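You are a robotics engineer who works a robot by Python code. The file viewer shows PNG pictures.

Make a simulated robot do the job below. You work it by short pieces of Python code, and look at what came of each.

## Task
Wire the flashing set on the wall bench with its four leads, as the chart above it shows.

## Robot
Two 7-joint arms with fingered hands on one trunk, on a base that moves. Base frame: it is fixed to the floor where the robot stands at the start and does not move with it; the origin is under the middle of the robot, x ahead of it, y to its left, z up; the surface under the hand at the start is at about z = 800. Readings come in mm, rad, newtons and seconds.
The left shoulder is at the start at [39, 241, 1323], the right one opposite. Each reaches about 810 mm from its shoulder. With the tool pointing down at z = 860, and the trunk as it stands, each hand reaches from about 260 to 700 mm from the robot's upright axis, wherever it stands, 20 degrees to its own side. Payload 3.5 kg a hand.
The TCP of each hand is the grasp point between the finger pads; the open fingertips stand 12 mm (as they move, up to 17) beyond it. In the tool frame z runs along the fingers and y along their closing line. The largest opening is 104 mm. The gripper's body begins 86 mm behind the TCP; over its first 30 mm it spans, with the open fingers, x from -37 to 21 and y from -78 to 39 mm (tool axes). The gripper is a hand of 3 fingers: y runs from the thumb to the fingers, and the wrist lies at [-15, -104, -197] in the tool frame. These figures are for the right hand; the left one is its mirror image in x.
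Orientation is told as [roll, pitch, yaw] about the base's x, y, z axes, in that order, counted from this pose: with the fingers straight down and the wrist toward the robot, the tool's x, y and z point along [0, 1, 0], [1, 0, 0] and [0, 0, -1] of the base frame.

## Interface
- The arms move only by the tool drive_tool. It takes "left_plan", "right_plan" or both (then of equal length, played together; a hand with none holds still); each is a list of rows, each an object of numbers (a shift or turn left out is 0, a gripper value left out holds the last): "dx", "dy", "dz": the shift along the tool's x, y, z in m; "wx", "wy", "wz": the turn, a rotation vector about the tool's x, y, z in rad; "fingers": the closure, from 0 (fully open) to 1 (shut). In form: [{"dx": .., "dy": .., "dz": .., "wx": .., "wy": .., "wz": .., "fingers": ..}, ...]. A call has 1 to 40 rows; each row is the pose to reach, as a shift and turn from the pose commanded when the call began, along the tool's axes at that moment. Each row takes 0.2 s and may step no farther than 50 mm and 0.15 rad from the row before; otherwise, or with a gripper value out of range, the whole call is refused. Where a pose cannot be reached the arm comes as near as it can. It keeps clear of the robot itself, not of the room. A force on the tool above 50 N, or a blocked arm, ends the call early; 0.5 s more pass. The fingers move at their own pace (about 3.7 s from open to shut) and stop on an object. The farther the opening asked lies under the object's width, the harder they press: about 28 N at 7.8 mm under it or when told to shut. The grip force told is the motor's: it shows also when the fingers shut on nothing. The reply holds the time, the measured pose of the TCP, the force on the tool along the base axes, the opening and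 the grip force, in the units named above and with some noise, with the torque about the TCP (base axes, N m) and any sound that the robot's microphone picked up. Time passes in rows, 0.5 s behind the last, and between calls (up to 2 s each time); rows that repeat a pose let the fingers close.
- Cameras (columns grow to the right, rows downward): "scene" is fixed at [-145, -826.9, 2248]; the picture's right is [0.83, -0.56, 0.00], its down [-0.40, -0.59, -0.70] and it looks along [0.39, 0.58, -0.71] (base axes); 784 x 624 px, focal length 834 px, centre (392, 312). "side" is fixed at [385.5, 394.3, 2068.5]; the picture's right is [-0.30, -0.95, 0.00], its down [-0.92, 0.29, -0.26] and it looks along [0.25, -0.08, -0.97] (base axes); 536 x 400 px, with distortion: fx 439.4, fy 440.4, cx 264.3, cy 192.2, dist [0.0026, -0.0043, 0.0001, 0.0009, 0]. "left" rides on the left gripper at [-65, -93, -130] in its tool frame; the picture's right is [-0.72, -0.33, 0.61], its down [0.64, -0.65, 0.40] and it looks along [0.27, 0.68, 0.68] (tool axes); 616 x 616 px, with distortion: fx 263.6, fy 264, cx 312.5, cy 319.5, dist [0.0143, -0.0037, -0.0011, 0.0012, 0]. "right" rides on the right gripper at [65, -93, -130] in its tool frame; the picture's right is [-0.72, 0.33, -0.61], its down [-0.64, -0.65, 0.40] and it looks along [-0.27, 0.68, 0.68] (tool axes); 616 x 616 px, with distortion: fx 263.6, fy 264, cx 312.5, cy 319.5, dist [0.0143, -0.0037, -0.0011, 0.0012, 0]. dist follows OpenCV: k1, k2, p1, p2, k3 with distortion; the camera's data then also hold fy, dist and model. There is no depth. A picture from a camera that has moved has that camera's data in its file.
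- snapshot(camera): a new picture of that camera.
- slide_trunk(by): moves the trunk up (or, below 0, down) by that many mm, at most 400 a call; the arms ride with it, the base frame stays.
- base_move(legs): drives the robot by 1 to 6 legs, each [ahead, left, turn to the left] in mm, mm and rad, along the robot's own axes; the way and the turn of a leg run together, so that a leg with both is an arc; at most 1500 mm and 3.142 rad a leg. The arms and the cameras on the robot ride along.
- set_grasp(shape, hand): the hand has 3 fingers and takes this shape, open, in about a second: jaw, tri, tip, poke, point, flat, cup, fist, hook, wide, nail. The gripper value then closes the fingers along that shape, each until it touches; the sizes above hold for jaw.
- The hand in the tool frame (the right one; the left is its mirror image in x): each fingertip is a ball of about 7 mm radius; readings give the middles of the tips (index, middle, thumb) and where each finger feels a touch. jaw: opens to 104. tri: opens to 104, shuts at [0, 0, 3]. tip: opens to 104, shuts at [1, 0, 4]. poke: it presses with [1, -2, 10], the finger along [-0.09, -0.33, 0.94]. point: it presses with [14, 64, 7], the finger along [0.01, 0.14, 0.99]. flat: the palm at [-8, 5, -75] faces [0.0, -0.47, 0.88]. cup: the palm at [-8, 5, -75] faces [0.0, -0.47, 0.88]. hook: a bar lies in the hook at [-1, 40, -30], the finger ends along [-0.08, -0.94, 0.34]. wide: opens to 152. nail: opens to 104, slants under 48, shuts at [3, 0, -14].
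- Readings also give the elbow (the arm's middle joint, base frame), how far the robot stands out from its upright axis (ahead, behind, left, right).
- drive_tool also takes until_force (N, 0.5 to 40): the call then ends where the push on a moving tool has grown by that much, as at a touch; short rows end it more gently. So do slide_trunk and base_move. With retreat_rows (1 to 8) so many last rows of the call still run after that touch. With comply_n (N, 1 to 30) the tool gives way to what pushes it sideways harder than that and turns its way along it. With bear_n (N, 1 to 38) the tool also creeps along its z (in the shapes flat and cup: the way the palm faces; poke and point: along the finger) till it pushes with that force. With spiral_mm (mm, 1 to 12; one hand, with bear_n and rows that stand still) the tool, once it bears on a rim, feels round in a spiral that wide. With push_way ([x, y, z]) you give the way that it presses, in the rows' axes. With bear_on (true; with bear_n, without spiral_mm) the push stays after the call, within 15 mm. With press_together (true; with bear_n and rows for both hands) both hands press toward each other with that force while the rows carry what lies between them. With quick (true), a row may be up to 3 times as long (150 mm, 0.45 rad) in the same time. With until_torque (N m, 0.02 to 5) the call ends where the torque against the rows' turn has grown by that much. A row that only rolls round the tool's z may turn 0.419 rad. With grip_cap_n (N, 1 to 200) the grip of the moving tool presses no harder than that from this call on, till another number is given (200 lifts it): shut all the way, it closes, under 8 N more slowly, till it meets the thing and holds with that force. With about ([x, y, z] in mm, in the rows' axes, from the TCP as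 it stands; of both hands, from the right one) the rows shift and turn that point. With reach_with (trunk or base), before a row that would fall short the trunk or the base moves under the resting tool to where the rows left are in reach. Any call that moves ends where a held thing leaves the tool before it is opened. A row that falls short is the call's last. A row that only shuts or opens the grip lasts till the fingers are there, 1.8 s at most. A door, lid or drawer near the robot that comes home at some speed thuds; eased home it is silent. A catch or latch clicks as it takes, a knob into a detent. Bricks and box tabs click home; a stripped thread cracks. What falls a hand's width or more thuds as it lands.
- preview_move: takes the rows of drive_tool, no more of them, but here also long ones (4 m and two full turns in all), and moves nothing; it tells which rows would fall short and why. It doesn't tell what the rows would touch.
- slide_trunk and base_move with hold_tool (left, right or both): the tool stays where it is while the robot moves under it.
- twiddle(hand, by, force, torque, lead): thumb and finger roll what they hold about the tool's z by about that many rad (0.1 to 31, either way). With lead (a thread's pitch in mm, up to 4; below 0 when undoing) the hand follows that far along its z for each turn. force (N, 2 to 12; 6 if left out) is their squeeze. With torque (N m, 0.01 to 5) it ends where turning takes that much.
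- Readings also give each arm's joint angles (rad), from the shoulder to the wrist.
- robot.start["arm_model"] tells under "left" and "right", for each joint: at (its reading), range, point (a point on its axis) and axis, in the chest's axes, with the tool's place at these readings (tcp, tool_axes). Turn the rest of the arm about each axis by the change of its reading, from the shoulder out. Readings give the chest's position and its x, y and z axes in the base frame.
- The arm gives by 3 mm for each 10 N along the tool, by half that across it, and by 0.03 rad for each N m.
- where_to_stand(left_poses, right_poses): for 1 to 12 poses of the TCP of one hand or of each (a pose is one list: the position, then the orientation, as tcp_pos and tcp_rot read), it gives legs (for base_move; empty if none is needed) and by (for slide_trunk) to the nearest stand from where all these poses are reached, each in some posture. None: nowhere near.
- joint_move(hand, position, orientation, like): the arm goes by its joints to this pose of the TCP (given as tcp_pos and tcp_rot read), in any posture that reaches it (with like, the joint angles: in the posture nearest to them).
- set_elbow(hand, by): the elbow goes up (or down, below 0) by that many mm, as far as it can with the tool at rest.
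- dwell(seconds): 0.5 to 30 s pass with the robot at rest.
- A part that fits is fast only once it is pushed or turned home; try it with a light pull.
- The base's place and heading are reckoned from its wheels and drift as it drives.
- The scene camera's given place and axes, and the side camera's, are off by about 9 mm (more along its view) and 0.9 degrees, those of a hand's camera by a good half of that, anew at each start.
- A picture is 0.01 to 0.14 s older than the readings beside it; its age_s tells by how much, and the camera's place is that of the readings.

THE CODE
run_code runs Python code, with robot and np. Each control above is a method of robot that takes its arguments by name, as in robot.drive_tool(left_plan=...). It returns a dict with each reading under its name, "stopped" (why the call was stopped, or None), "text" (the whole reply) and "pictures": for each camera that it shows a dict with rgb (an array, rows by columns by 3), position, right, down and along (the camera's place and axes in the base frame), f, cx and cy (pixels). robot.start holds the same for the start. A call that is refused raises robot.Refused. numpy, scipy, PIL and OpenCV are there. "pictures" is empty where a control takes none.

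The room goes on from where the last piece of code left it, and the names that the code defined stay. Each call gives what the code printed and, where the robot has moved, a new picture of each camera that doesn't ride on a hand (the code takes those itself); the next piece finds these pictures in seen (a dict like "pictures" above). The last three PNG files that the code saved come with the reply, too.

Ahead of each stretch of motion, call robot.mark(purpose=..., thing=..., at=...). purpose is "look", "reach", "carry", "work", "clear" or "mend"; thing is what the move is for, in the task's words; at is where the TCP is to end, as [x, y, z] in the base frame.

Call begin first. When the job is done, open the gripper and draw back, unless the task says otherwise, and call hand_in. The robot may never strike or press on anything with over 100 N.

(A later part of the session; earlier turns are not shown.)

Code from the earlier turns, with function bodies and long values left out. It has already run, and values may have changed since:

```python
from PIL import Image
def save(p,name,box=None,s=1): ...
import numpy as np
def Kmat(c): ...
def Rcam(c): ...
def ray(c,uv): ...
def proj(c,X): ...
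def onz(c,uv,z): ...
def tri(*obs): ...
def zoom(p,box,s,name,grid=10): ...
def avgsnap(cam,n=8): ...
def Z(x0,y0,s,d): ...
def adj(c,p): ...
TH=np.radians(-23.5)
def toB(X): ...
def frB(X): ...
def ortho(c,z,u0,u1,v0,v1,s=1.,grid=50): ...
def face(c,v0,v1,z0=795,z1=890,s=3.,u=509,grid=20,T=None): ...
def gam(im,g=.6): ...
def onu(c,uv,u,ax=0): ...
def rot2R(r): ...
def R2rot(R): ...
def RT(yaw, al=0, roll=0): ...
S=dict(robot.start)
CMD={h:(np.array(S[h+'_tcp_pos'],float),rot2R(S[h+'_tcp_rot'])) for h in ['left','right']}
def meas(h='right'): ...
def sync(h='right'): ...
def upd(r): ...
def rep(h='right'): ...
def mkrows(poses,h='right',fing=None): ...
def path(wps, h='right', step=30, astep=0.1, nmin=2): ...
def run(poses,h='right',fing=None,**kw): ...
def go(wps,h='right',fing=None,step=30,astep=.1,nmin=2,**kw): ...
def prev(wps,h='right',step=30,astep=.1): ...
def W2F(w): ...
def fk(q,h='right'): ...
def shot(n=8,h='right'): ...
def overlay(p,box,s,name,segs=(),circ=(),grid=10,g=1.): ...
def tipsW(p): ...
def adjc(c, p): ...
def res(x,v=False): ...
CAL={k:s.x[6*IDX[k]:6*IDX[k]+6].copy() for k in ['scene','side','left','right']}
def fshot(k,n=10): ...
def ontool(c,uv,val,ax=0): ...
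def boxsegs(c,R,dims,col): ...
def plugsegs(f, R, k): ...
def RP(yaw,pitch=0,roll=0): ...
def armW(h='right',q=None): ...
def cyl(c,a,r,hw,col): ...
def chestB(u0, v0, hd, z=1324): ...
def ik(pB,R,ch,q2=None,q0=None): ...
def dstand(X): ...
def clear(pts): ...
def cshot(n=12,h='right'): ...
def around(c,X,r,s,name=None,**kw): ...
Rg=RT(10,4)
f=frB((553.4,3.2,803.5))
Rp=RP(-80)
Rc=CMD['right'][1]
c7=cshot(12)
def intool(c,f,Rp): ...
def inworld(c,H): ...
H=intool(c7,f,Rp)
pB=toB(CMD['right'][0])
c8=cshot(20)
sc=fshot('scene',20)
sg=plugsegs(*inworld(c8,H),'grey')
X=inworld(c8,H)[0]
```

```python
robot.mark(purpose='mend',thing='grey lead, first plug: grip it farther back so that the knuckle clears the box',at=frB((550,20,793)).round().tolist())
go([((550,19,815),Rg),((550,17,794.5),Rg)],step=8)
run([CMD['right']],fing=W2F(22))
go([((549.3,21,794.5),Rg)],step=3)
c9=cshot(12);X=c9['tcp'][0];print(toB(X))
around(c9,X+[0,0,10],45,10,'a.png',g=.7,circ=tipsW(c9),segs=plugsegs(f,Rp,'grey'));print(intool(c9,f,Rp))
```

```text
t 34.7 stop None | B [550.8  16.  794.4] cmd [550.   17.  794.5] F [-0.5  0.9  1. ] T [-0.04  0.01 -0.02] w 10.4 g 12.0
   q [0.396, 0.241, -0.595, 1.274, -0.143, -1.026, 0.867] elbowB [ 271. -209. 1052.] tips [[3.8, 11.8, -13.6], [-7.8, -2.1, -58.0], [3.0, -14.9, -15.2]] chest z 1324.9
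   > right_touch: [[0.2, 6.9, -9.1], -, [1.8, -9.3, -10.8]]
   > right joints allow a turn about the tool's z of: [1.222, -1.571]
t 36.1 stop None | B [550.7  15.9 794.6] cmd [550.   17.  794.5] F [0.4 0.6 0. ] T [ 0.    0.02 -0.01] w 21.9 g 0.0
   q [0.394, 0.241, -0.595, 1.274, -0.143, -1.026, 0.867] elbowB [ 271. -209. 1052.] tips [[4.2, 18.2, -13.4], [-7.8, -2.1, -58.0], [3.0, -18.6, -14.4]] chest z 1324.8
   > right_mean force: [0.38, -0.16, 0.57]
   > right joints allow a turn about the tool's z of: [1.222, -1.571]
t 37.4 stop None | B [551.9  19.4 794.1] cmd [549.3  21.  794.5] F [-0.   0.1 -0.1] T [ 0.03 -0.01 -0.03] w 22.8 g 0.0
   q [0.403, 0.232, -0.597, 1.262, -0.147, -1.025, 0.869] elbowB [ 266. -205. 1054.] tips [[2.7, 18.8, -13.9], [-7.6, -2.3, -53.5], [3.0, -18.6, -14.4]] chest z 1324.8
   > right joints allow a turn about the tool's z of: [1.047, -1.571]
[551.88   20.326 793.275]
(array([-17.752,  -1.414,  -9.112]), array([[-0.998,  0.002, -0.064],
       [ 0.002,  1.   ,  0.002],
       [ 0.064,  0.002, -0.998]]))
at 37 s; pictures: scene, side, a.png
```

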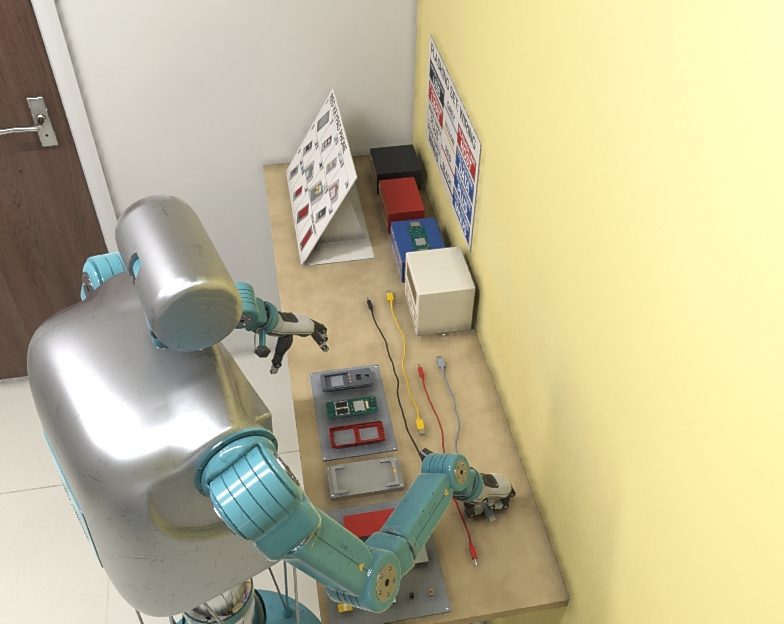

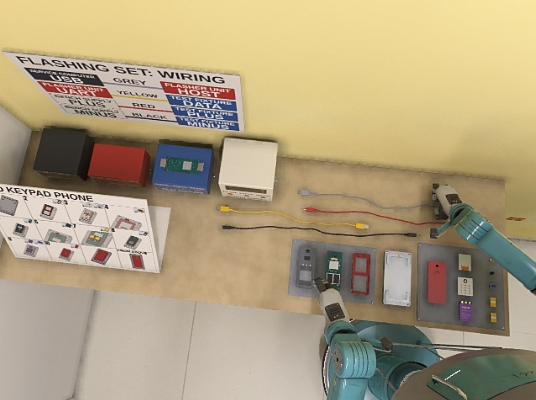

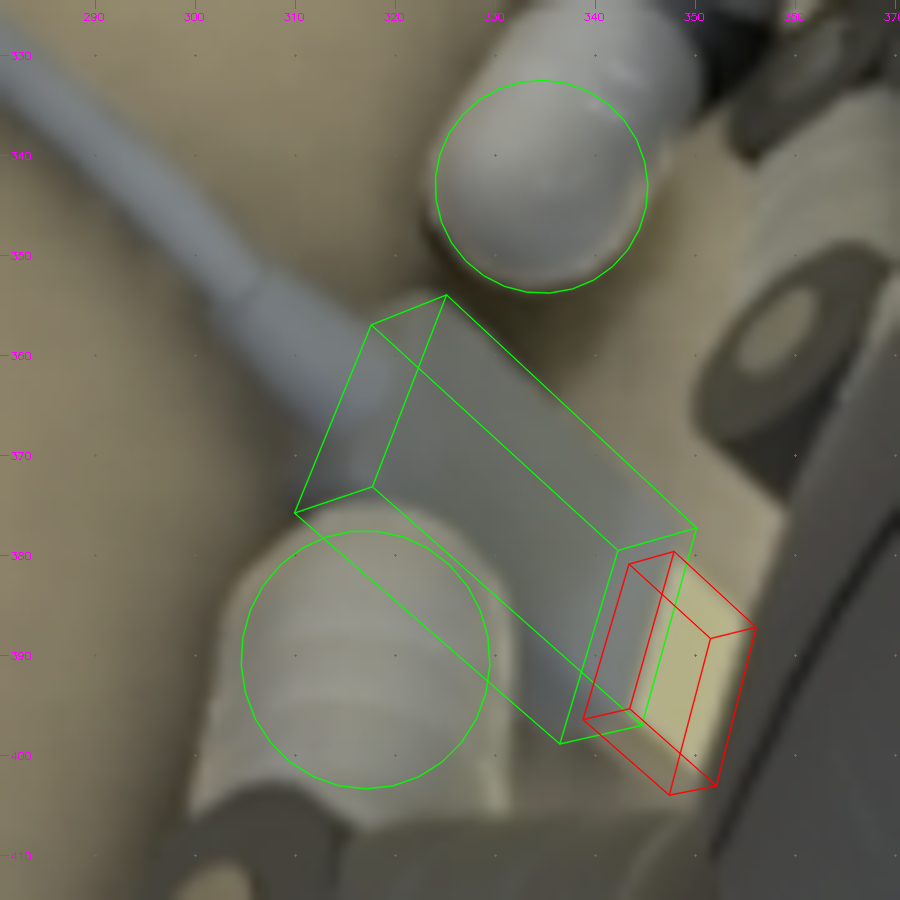

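```python
run([CMD['right']]*7,fing=[W2F(22)]*3+[1.0]*4,bear_n=3,grip_cap_n=5)
c7=cshot(12);print(intool(c7,f,Rp))
robot.mark(purpose='carry',thing='grey lead, first plug, to the flasher unit HOST',at=frB((480,960,827)).round().tolist())
pB=toB(CMD['right'][0])
go([(pB+[0,1,15],Rg),(pB+[0,10,50],Rg)],step=8,grip_cap_n=12)
H=intool(c7,f,Rp)
c8=cshot(20);sc=fshot('scene',20);X=c8['tcp'][0];print(toB(X))
sg=plugsegs(*inworld(c8,H),'grey');X=inworld(c8,H)[0]
Image.fromarray(np.hstack([around(c8,X,45,10,g=.7,segs=sg),around(sc,X,25,18,segs=sg)])).save('a.png')
around(c7,f,45,10,'b.png',g=.7,segs=plugsegs(f,Rp,'grey'));
```

```text
t 39.6 stop None | B [551.9  20.2 793.3] cmd [551.9  20.2 793.3] F [-0.3  0.3  4. ] T [ 0.01 -0.07 -0.01] w 13.1 g 5.3
   q [0.401, 0.229, -0.597, 1.257, -0.152, -1.019, 0.873] elbowB [ 266. -203. 1052.] tips [[3.1, 13.2, -14.0], [-9.0, -3.6, -54.7], [2.8, -14.6, -16.5]] chest z 1324.9
   > right_mean force: [0.67, -0.13, 2.59]
   > right_touch: [[4.0, 12.1, -9.6], -, [1.7, -7.9, -14.1]]
   > right joints allow a turn about the tool's z of: [1.047, -1.571]
(array([-20.212,  -1.339, -10.12 ]), array([[-0.998,  0.002, -0.063],
       [ 0.002,  1.   ,  0.005],
       [ 0.063,  0.005, -0.998]]))
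t 41.7 stop None | B [550.9  29.9 840.4] cmd [551.9  30.2 843.3] F [-0.2 -0.3 -0.2] T [-0.02 -0.03  0.03] w 11.1 g 12.0
   q [0.421, 0.239, -0.579, 1.415, -0.108, -1.192, 0.813] elbowB [ 273. -204. 1056.] tips [[4.2, 12.5, -12.9], [-8.8, -1.9, -58.7], [3.1, -13.7, -15.2]] chest z 1324.8
   > right_touch: [[1.4, 8.6, -10.4], -, [0.9, -8.8, -11.0]]
   > right joints allow a turn about the tool's z of: [1.396, -1.745]
[550.897  31.165 839.893]
at 42 s; pictures: scene, side, a.png, b.png
```

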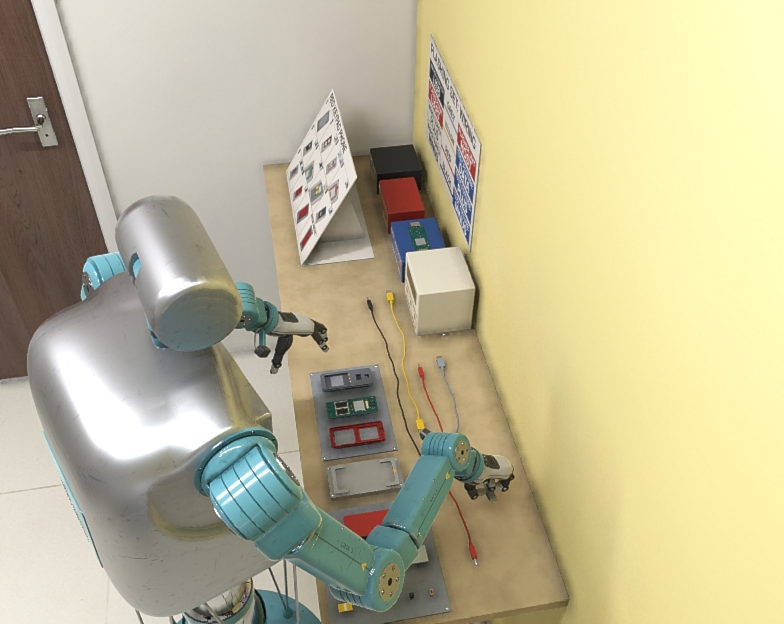

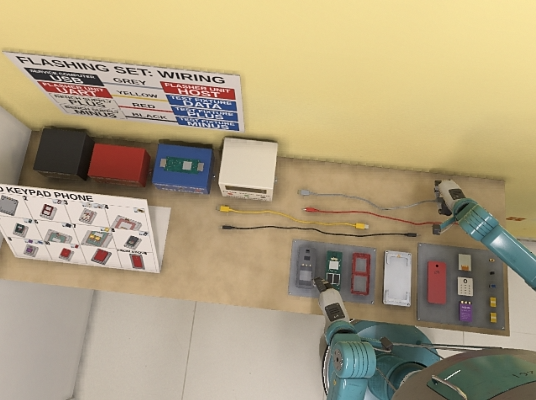

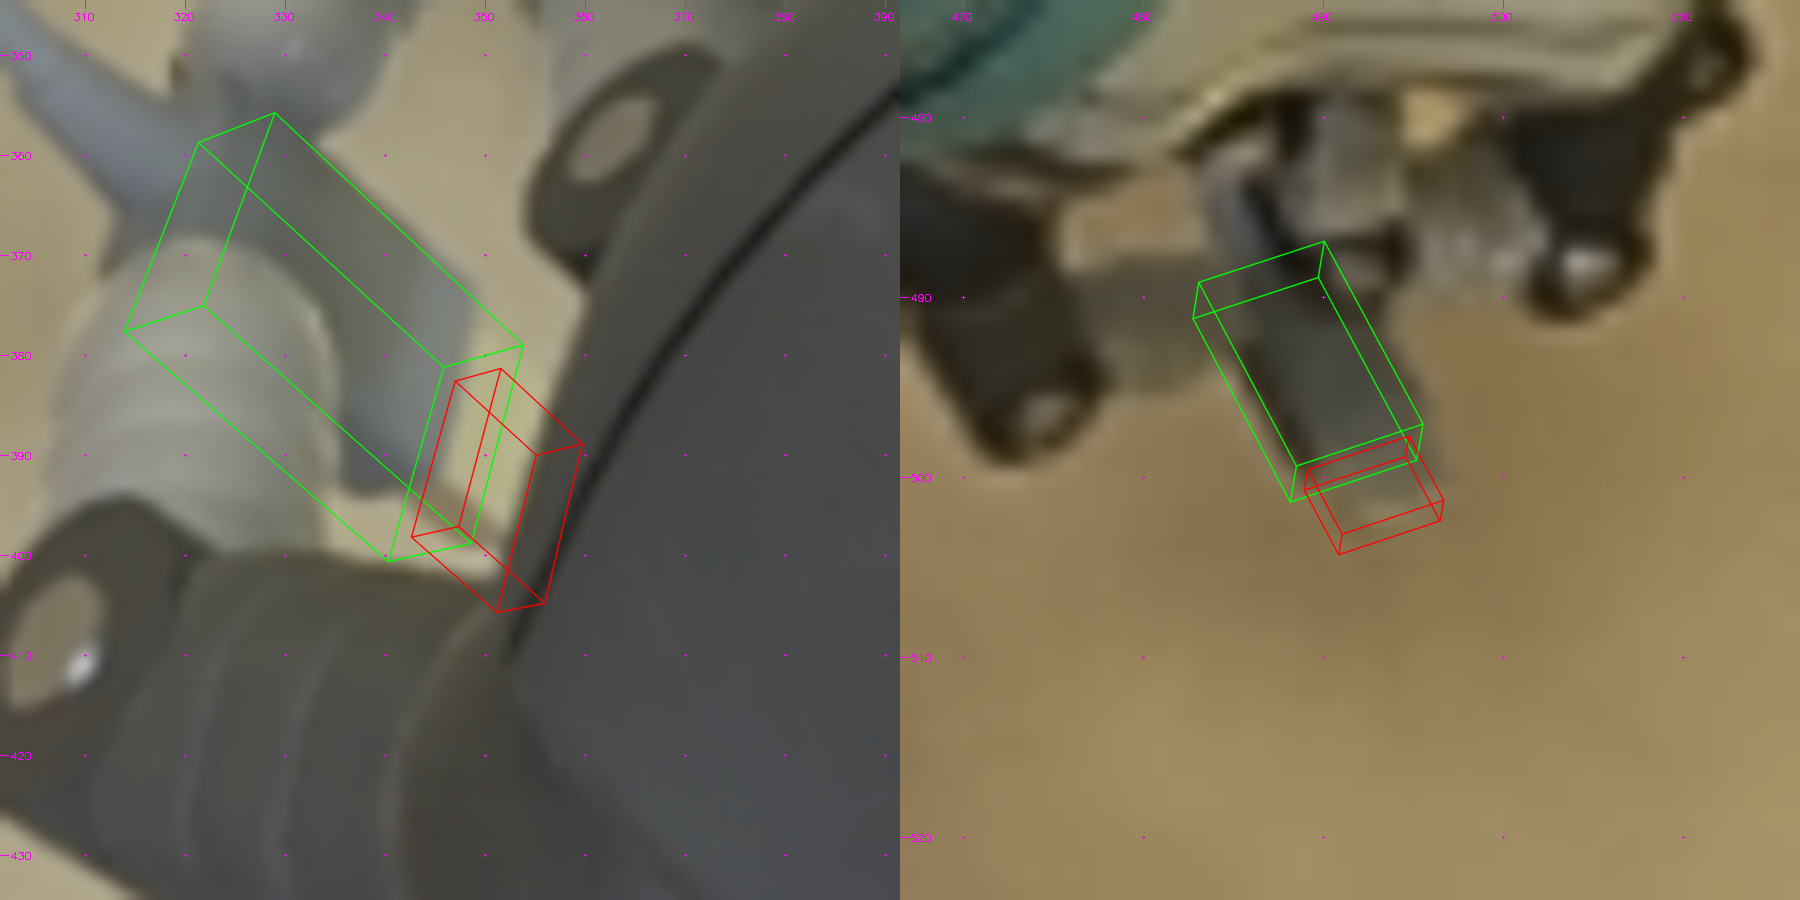

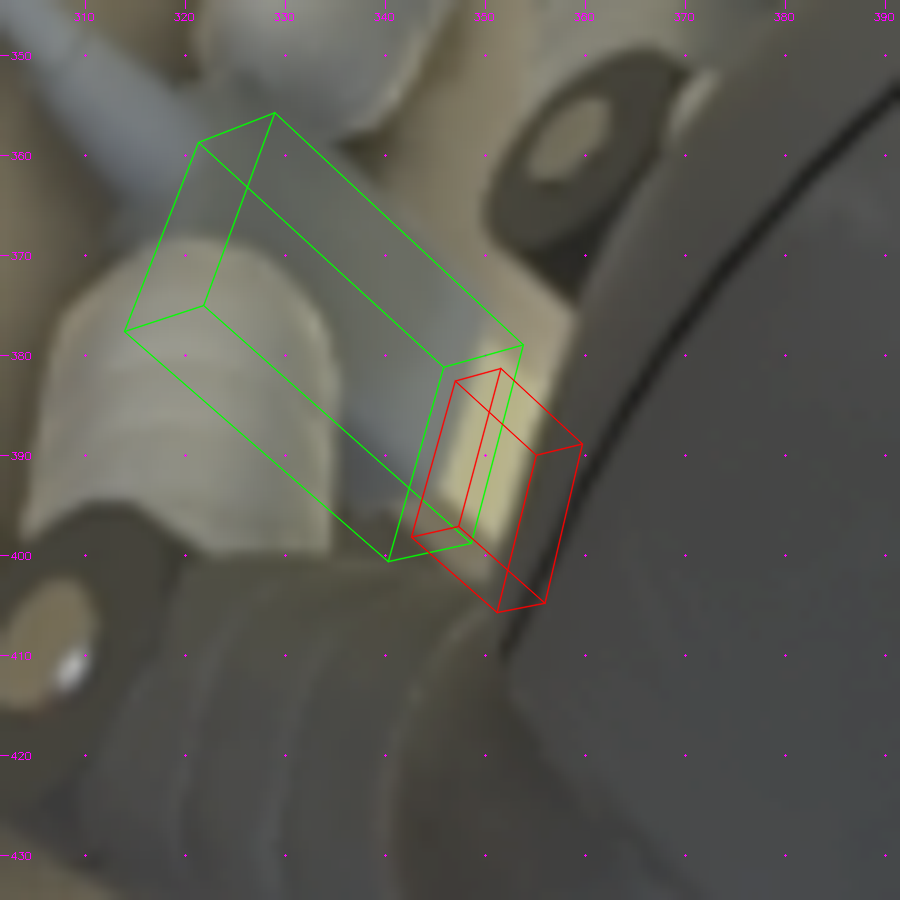

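```python
sync()
def trunk(by,**kw):
    upd(robot.slide_trunk(by=by,**kw));sync();sync('left');rep()
trunk(100)
w=[((545,105,1080),RT(-5,-25)),((529,187,1260),RT(-31.5,-55))]
r=prev(w,step=13)
if 'every row is in reach' in r['text']: go(w,step=13)
```

```text
t 43.5 stop None | B [551.7  29.5 941. ] cmd [551.7  29.5 941. ] F [ 0.3 -0.1 -0.6] T [-0.05  0.02  0.01] w 11.1 g 12.1
   q [0.34, 0.047, -0.307, 1.351, -0.255, -1.131, 0.579] elbowB [ 234. -168. 1144.] tips [[4.2, 12.5, -12.9], [-8.8, -1.9, -58.7], [3.1, -13.7, -15.2]] chest z 1425.3
   > right_touch: [[0.9, 7.9, -9.9], -, [1.5, -8.1, -10.8]]
every row is in reach
right fingertips at the last pose, as now bent (base frame): [[560.0, -52.0, 1270.0], [515.0, -65.0, 1285.0], [542.0, -31.0, 1270.0]]
t 50.1 stop None | B [ 527.3  189.  1260.3] cmd [ 529.  187. 1260.] F [ 0.   0.  -0.7] T [-0.01 -0.02  0.  ] w 11.1 g 11.6
   q [0.749, 0.119, -0.824, 1.878, -0.264, -1.632, 2.044] elbowB [ 324. -138. 1208.] tips [[3.1, 11.7, -14.6], [-8.8, -1.9, -58.7], [3.1, -13.7, -15.2]] chest z 1424.6
   > right_touch: [[0.9, 7.1, -9.9], -, [1.0, -9.3, -11.7]]
   > right joints allow a turn about the tool's z of: [1.047, -6.283]
at 50 s; pictures: scene, side
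```

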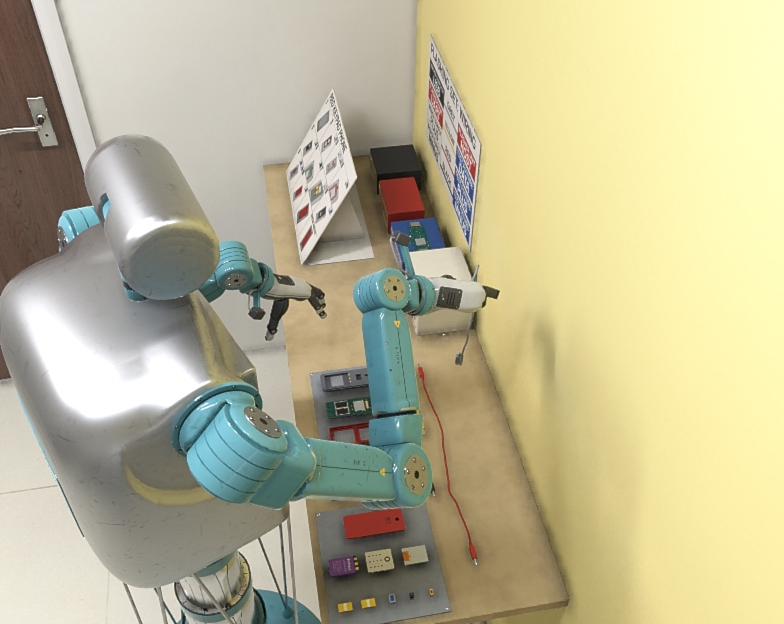

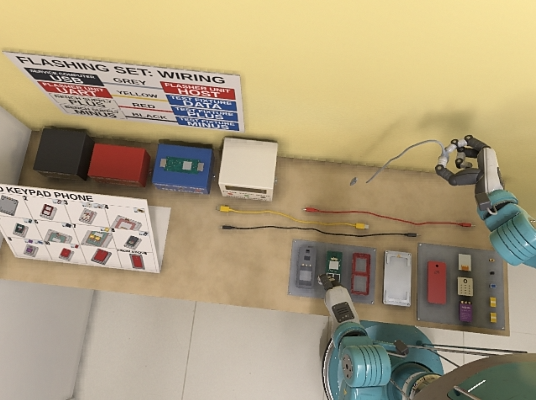

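```python
c=cshot(10);sc=fshot('scene',10);sd=fshot('side',10);cl=adjc(avgsnap('left',6),CAL['left'])
X,e=tri((sc,(459.5,358.5)),(sd,(353.5,181.5)));print(toB(X),e)
Image.fromarray(np.hstack([overlay(sc,(400,240,540,380),6,None,grid=20),overlay(sd,(335,100,475,240),6,None,grid=20)])).save('a.png')
Image.fromarray(np.hstack([c['rgb'],cl['rgb']])).resize((1848,924),Image.LANCZOS).save('b.png')
```

```text
[551.685 295.274 945.143] [1.7258736835916322, 1.7258736835917725]
at 55 s; pictures: a.png, b.png
```

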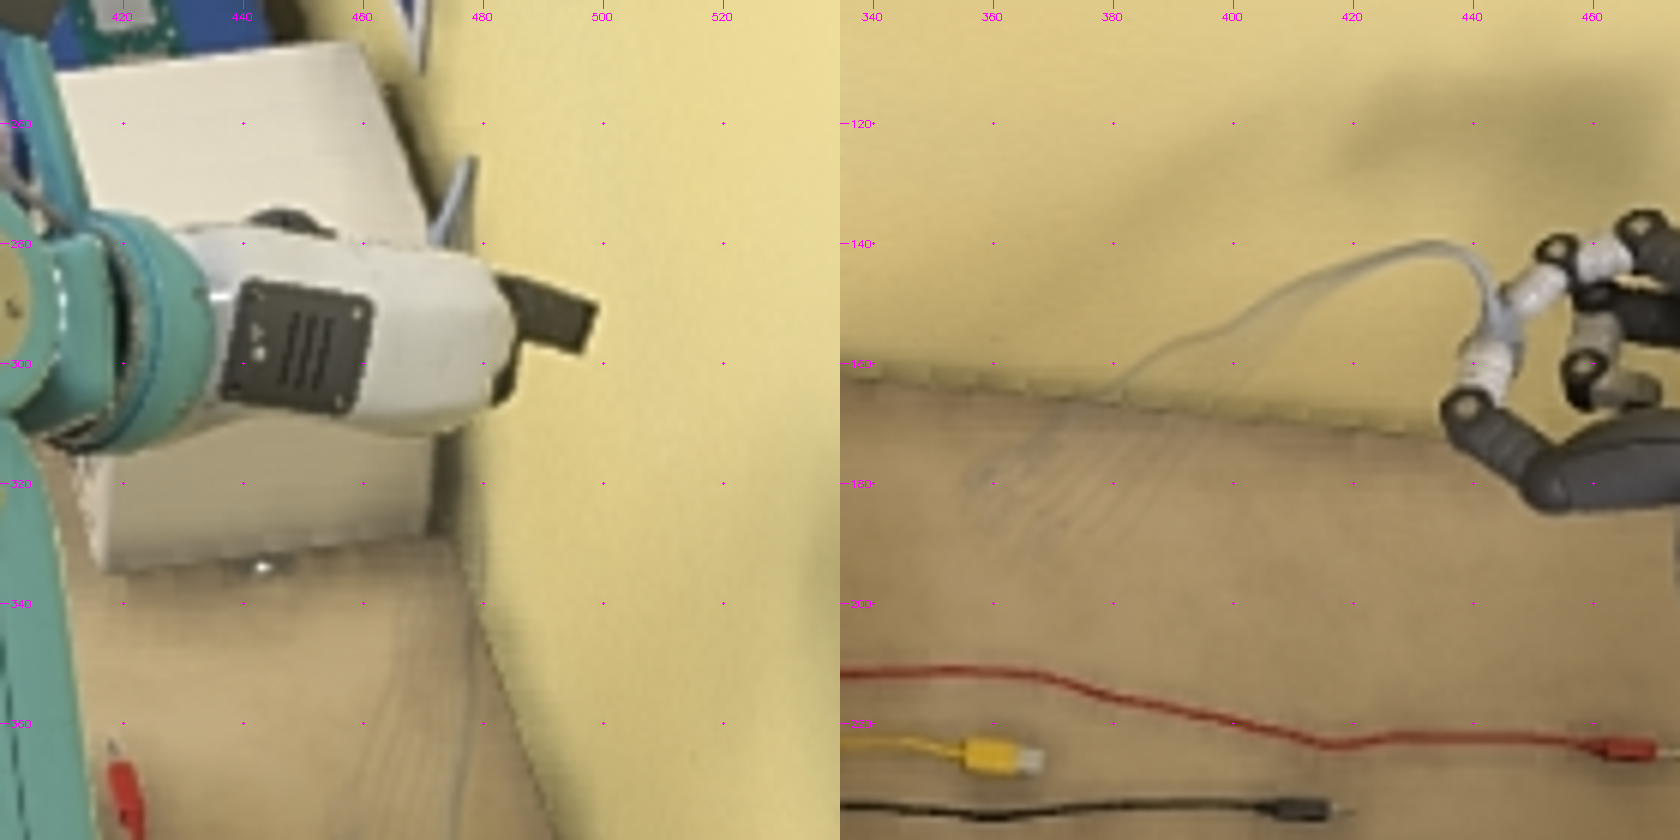

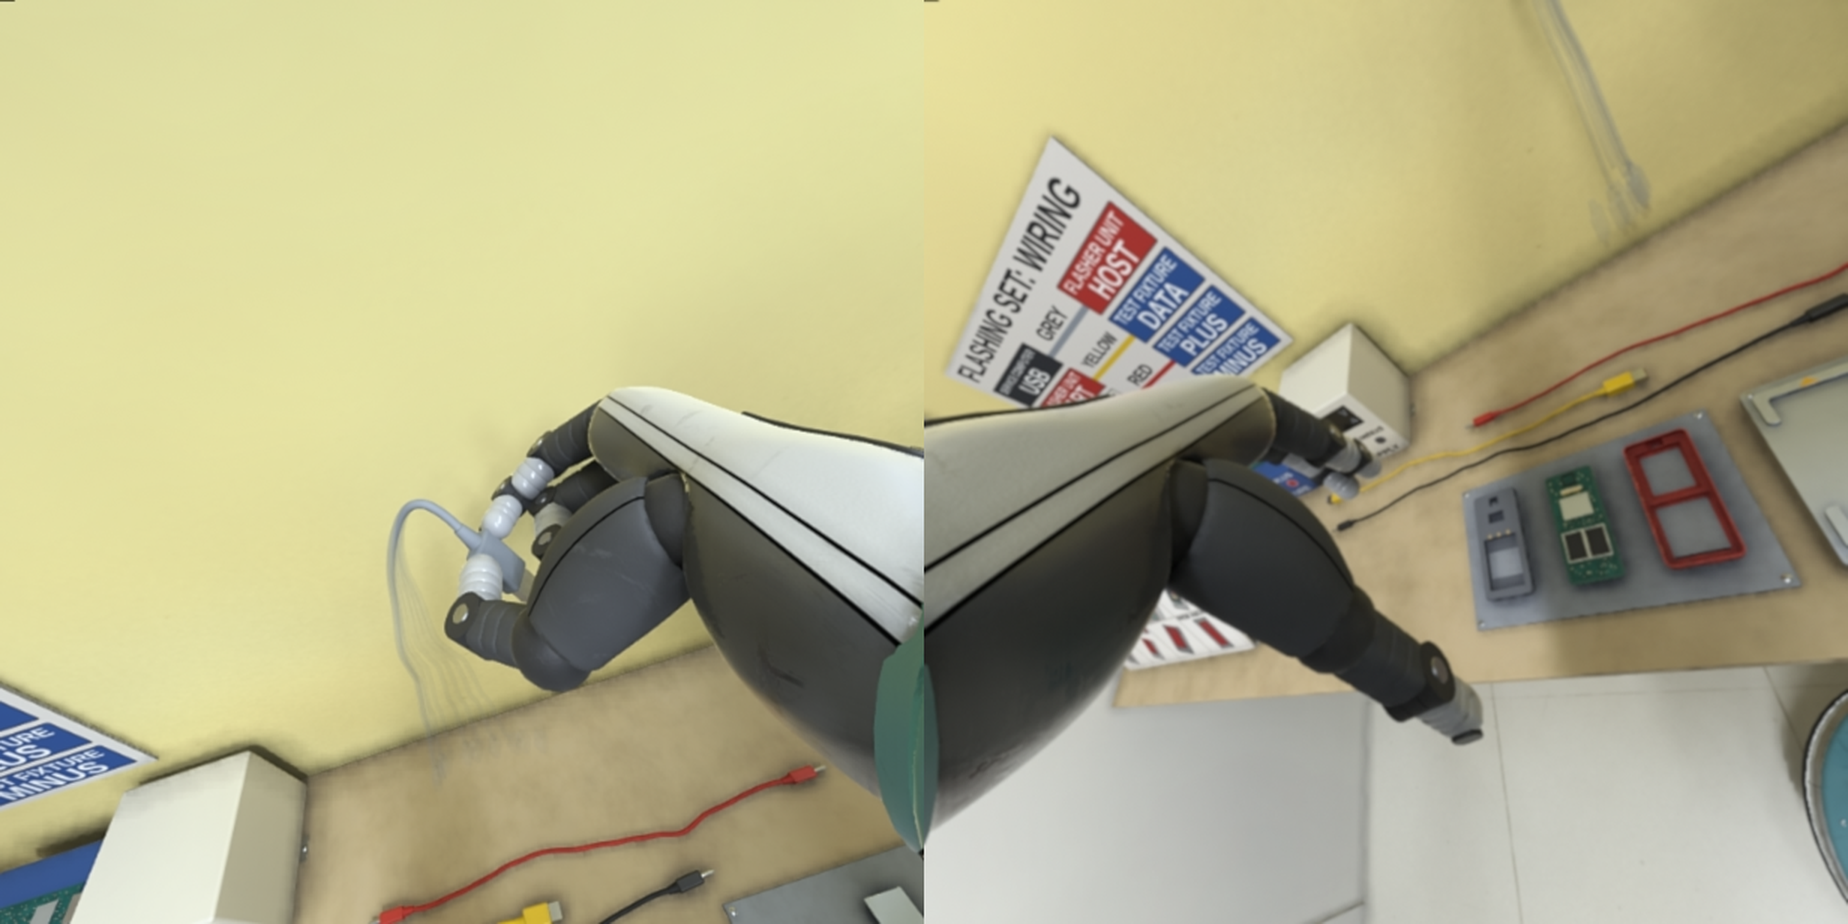

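```python
def basepose():
    x,y,h=S['robot x, y, heading'];b=toB((x,y,0));return b[0],b[1],np.degrees(h-TH)
def leg(a,b):
    th=np.radians(b[2]-a[2]);h=np.radians(a[2]);d=np.array([[np.cos(h),np.sin(h)],[-np.sin(h),np.cos(h)]])@(np.array(b[:2])-a[:2])
    if abs(th)>1e-4:
        V=np.array([[np.sin(th),-(1-np.cos(th))],[1-np.cos(th),np.sin(th)]])/th;d=np.linalg.solve(V,d)
    return [float(d[0]),float(d[1]),float(th)]
def base(*tg,**kw):
    a=np.array(basepose());legs=[]
    for b in tg: legs.append(leg(a,b));a=np.array(b,float)
    upd(robot.base_move(legs=legs,**kw));sync();sync('left');rep();print('   base',np.round(basepose(),1),'left B',toB(S['left_tcp_pos']).round(),'out',S['stands out'])
base((25,65,55))
```

```text
t 59.0 stop None | B [ 373.5  499.8 1259.1] cmd [ 373.5  499.8 1259.1] F [-0.2  0.1  0.2] T [ 0.03 -0.01  0.  ] w 11.1 g 11.8
   q [0.749, 0.12, -0.822, 1.88, -0.264, -1.632, 2.042] elbowB [ 373.  116. 1212.] tips [[3.1, 11.7, -14.6], [-8.8, -1.9, -58.7], [3.1, -13.7, -15.2]] chest z 1424.7
   > right_touch: [[0.4, 7.2, -9.8], -, [1.1, -9.0, -12.4]]
   base [27.2 62.1 55. ] left B [  31.  473. 1062.] out [578.0, 240.0, 399.0, 323.0]
at 59 s; pictures: scene, side
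```

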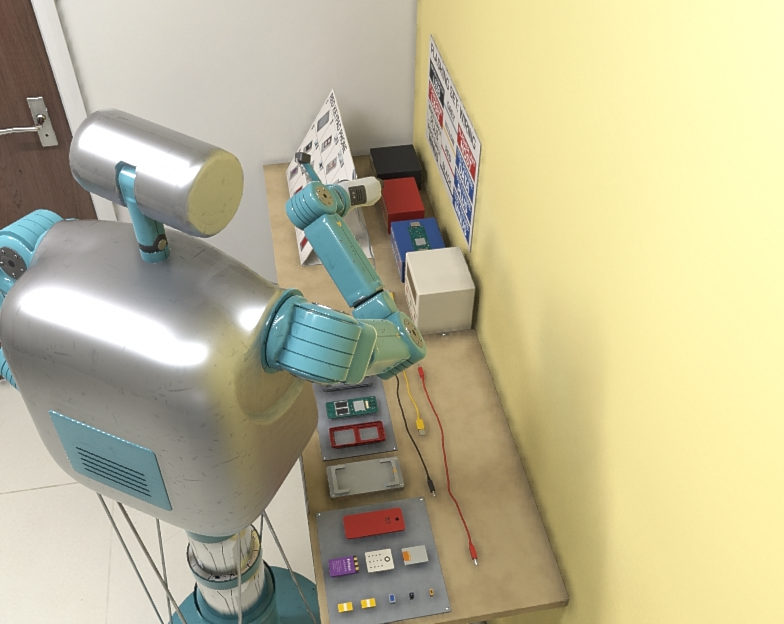

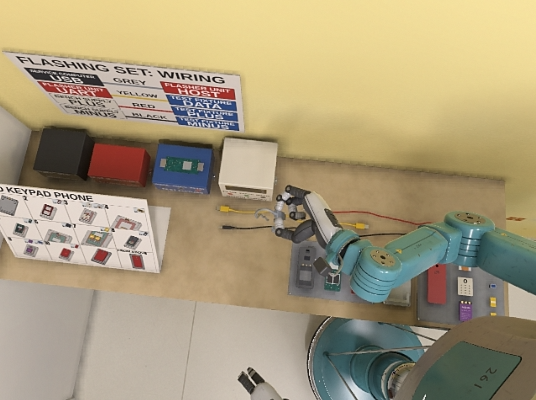

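```python
ims=[];ims2=[]
for i in range(8):
    p=adjc(robot.snapshot(camera='right')['pictures']['right'],CAL['right']);ims.append(around(p,frB((375,565,935)),50,4,grid=0))
    p=adjc(robot.snapshot(camera='left')['pictures']['left'],CAL['left']);ims2.append(p)
Image.fromarray(np.vstack([np.hstack(ims[:4]),np.hstack(ims[4:])])).save('a.png')
c=cshot(1);Image.fromarray(np.hstack([c['rgb'],ims2[-1]['rgb']])).resize((1848,924),Image.LANCZOS).save('b.png')
```

```text
at 63 s; pictures: a.png, b.png
```

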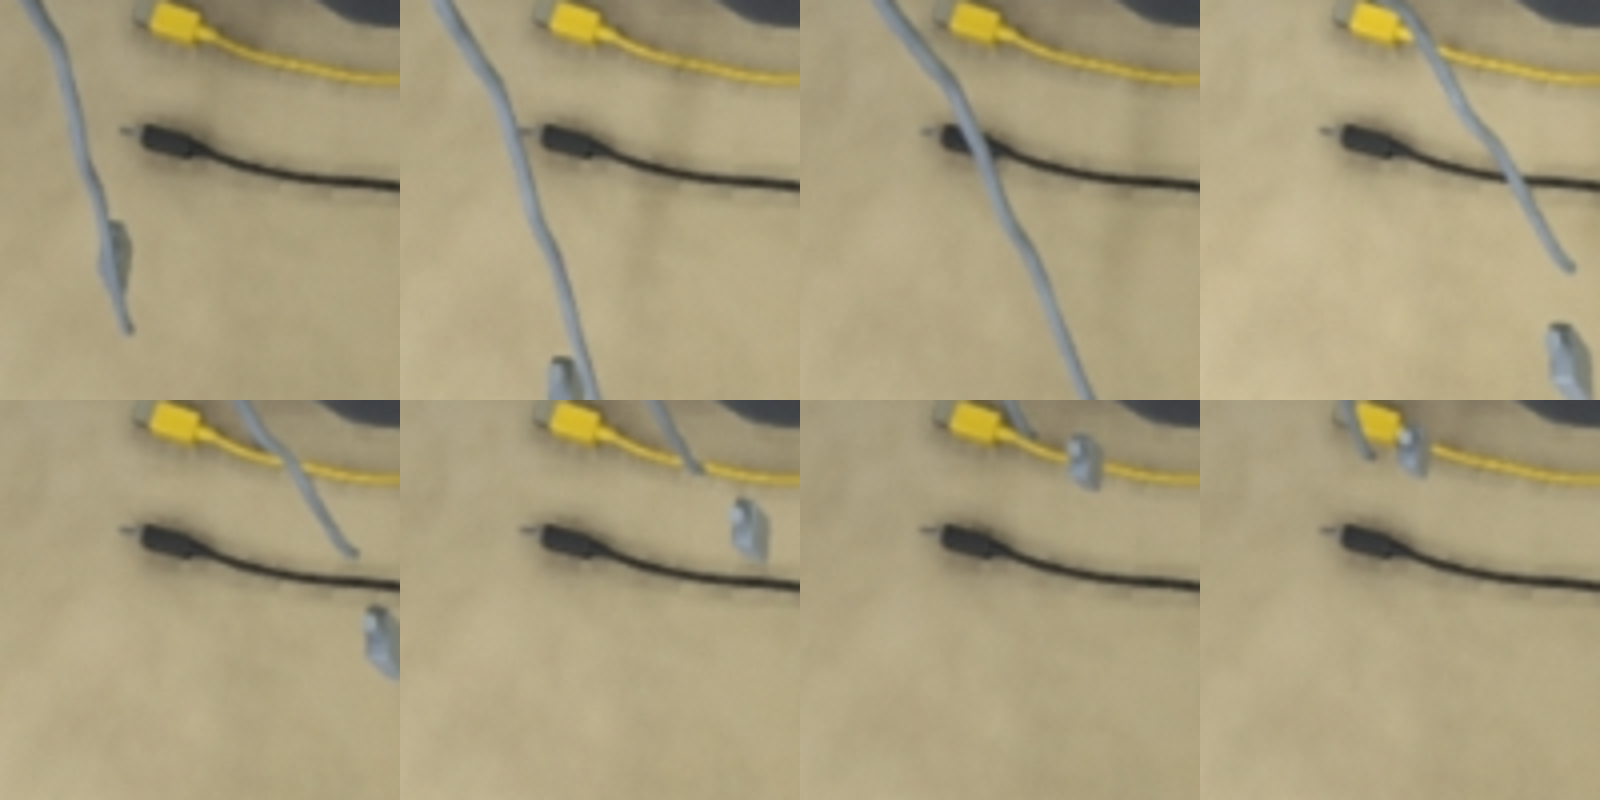

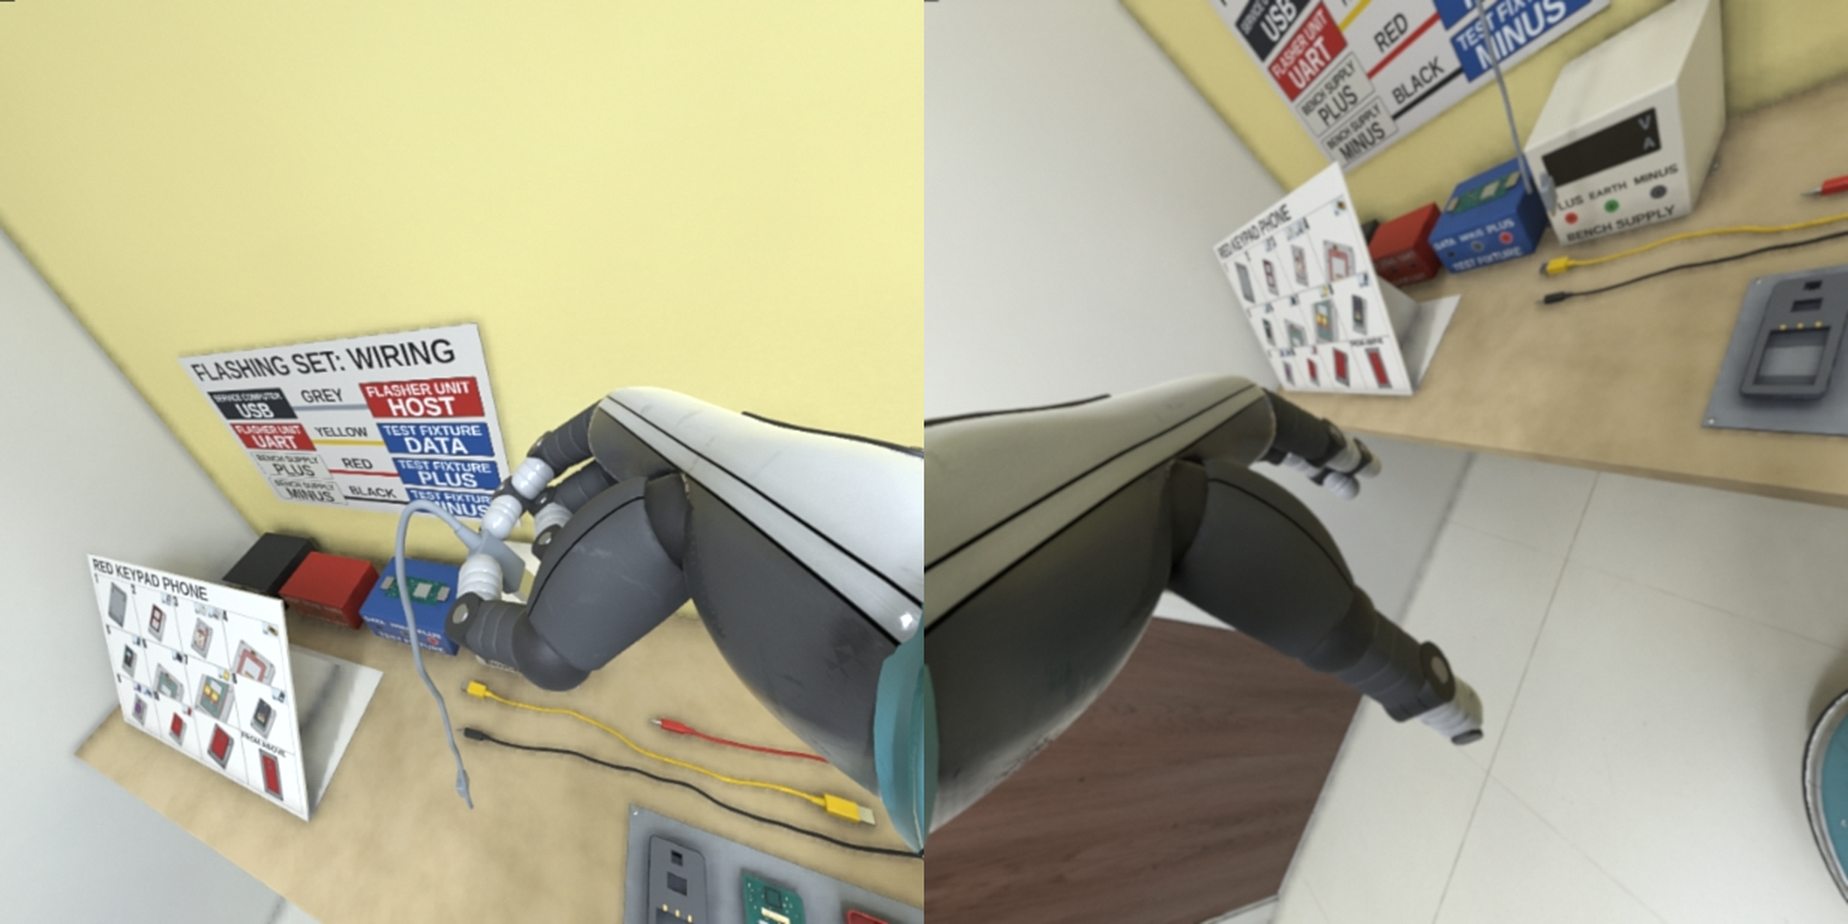

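```python
cl=adjc(avgsnap('left',40),CAL['left']);c=cshot(40)
Image.fromarray(np.vstack([gam(face(k,490,1060,s=3,u=512),.7) for k in (cl,c)])).save('a.png')
ims=[]
for i in range(8):
    p=adjc(robot.snapshot(camera='right')['pictures']['right'],CAL['right']);ims.append(around(p,frB((375,565,935)),50,4,grid=0))
Image.fromarray(np.vstack([np.hstack(ims[:4]),np.hstack(ims[4:])])).save('b.png')
CLa,CRa=cl,c
```

```text
at 72 s; pictures: a.png, b.png
```

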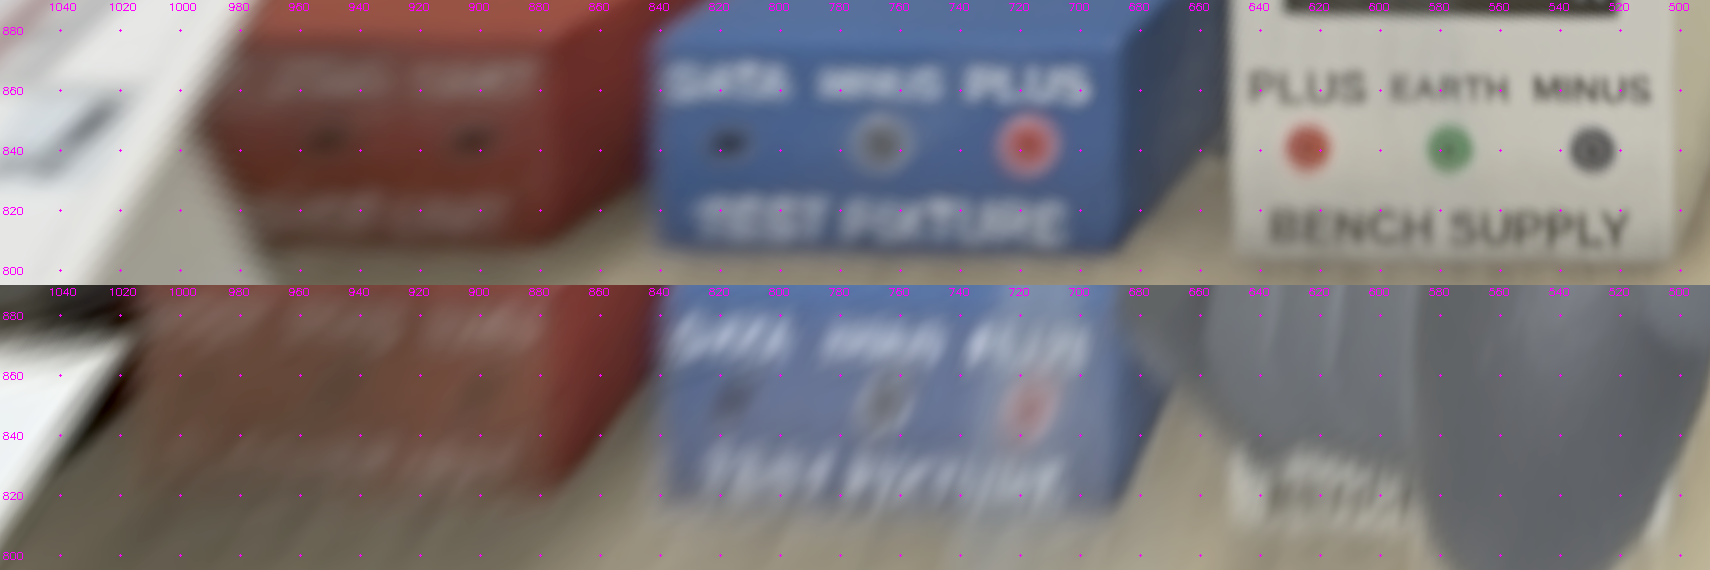

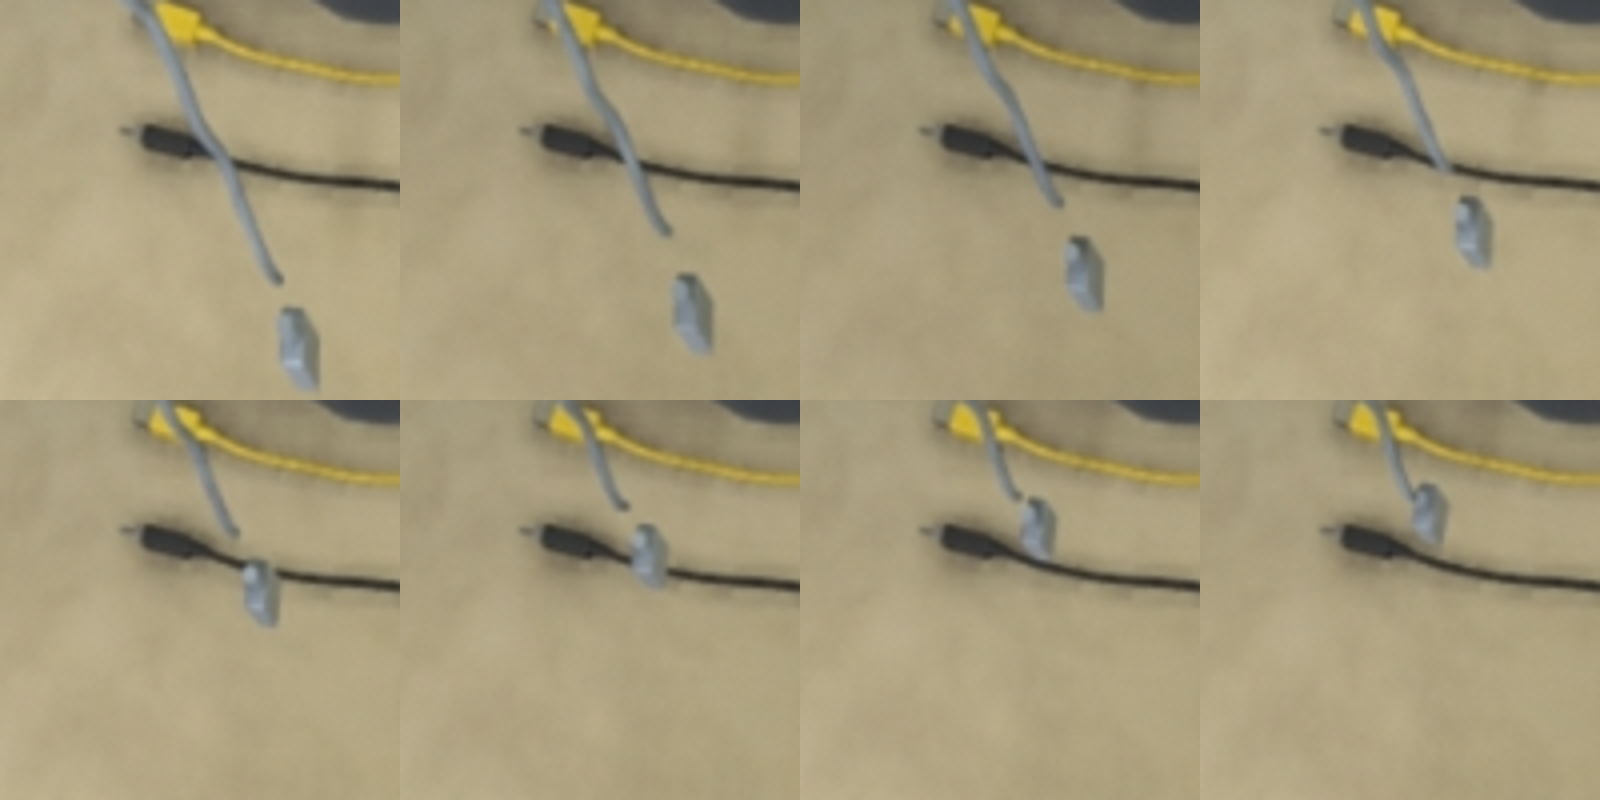

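```python
w=[((352,505,1155),RT(0,-55)),((352,560,1085),RT(0,-55)),((355,615,1040),RT(0,-55))]
r=prev(w,step=14)
if 'every row is in reach' in r['text']:
    go(w,step=14)
    c=cshot(6);cl=adjc(avgsnap('left',6),CAL['left'])
    Image.fromarray(np.hstack([around(c,frB((355,590,820)),90,4,grid=0),around(cl,frB((355,600,880)),90,4,grid=0)])).save('a.png')
```

```text
every row is in reach
right fingertips at the last pose, as now bent (base frame): [[578.0, 408.0, 1051.0], [548.0, 374.0, 1066.0], [554.0, 418.0, 1052.0]]
t 78.6 stop None | B [ 356.3  615.3 1041.6] cmd [ 355.  615. 1040.] F [-0.1 -0.3 -0.1] T [-0.02  0.02  0.03] w 11.2 g 11.9
   q [0.918, -0.223, -1.321, 0.588, -0.337, -0.908, 2.801] elbowB [ 291.  190. 1251.] tips [[3.4, 12.8, -13.2], [-8.8, -1.9, -58.7], [3.3, -14.6, -13.7]] chest z 1424.5
   > right_touch: [[-0.7, 7.1, -10.1], -, [-0.1, -8.7, -11.7]]
   > right joints allow a turn about the tool's z of: [0.698, -1.047]
at 79 s; pictures: scene, side, a.png
```

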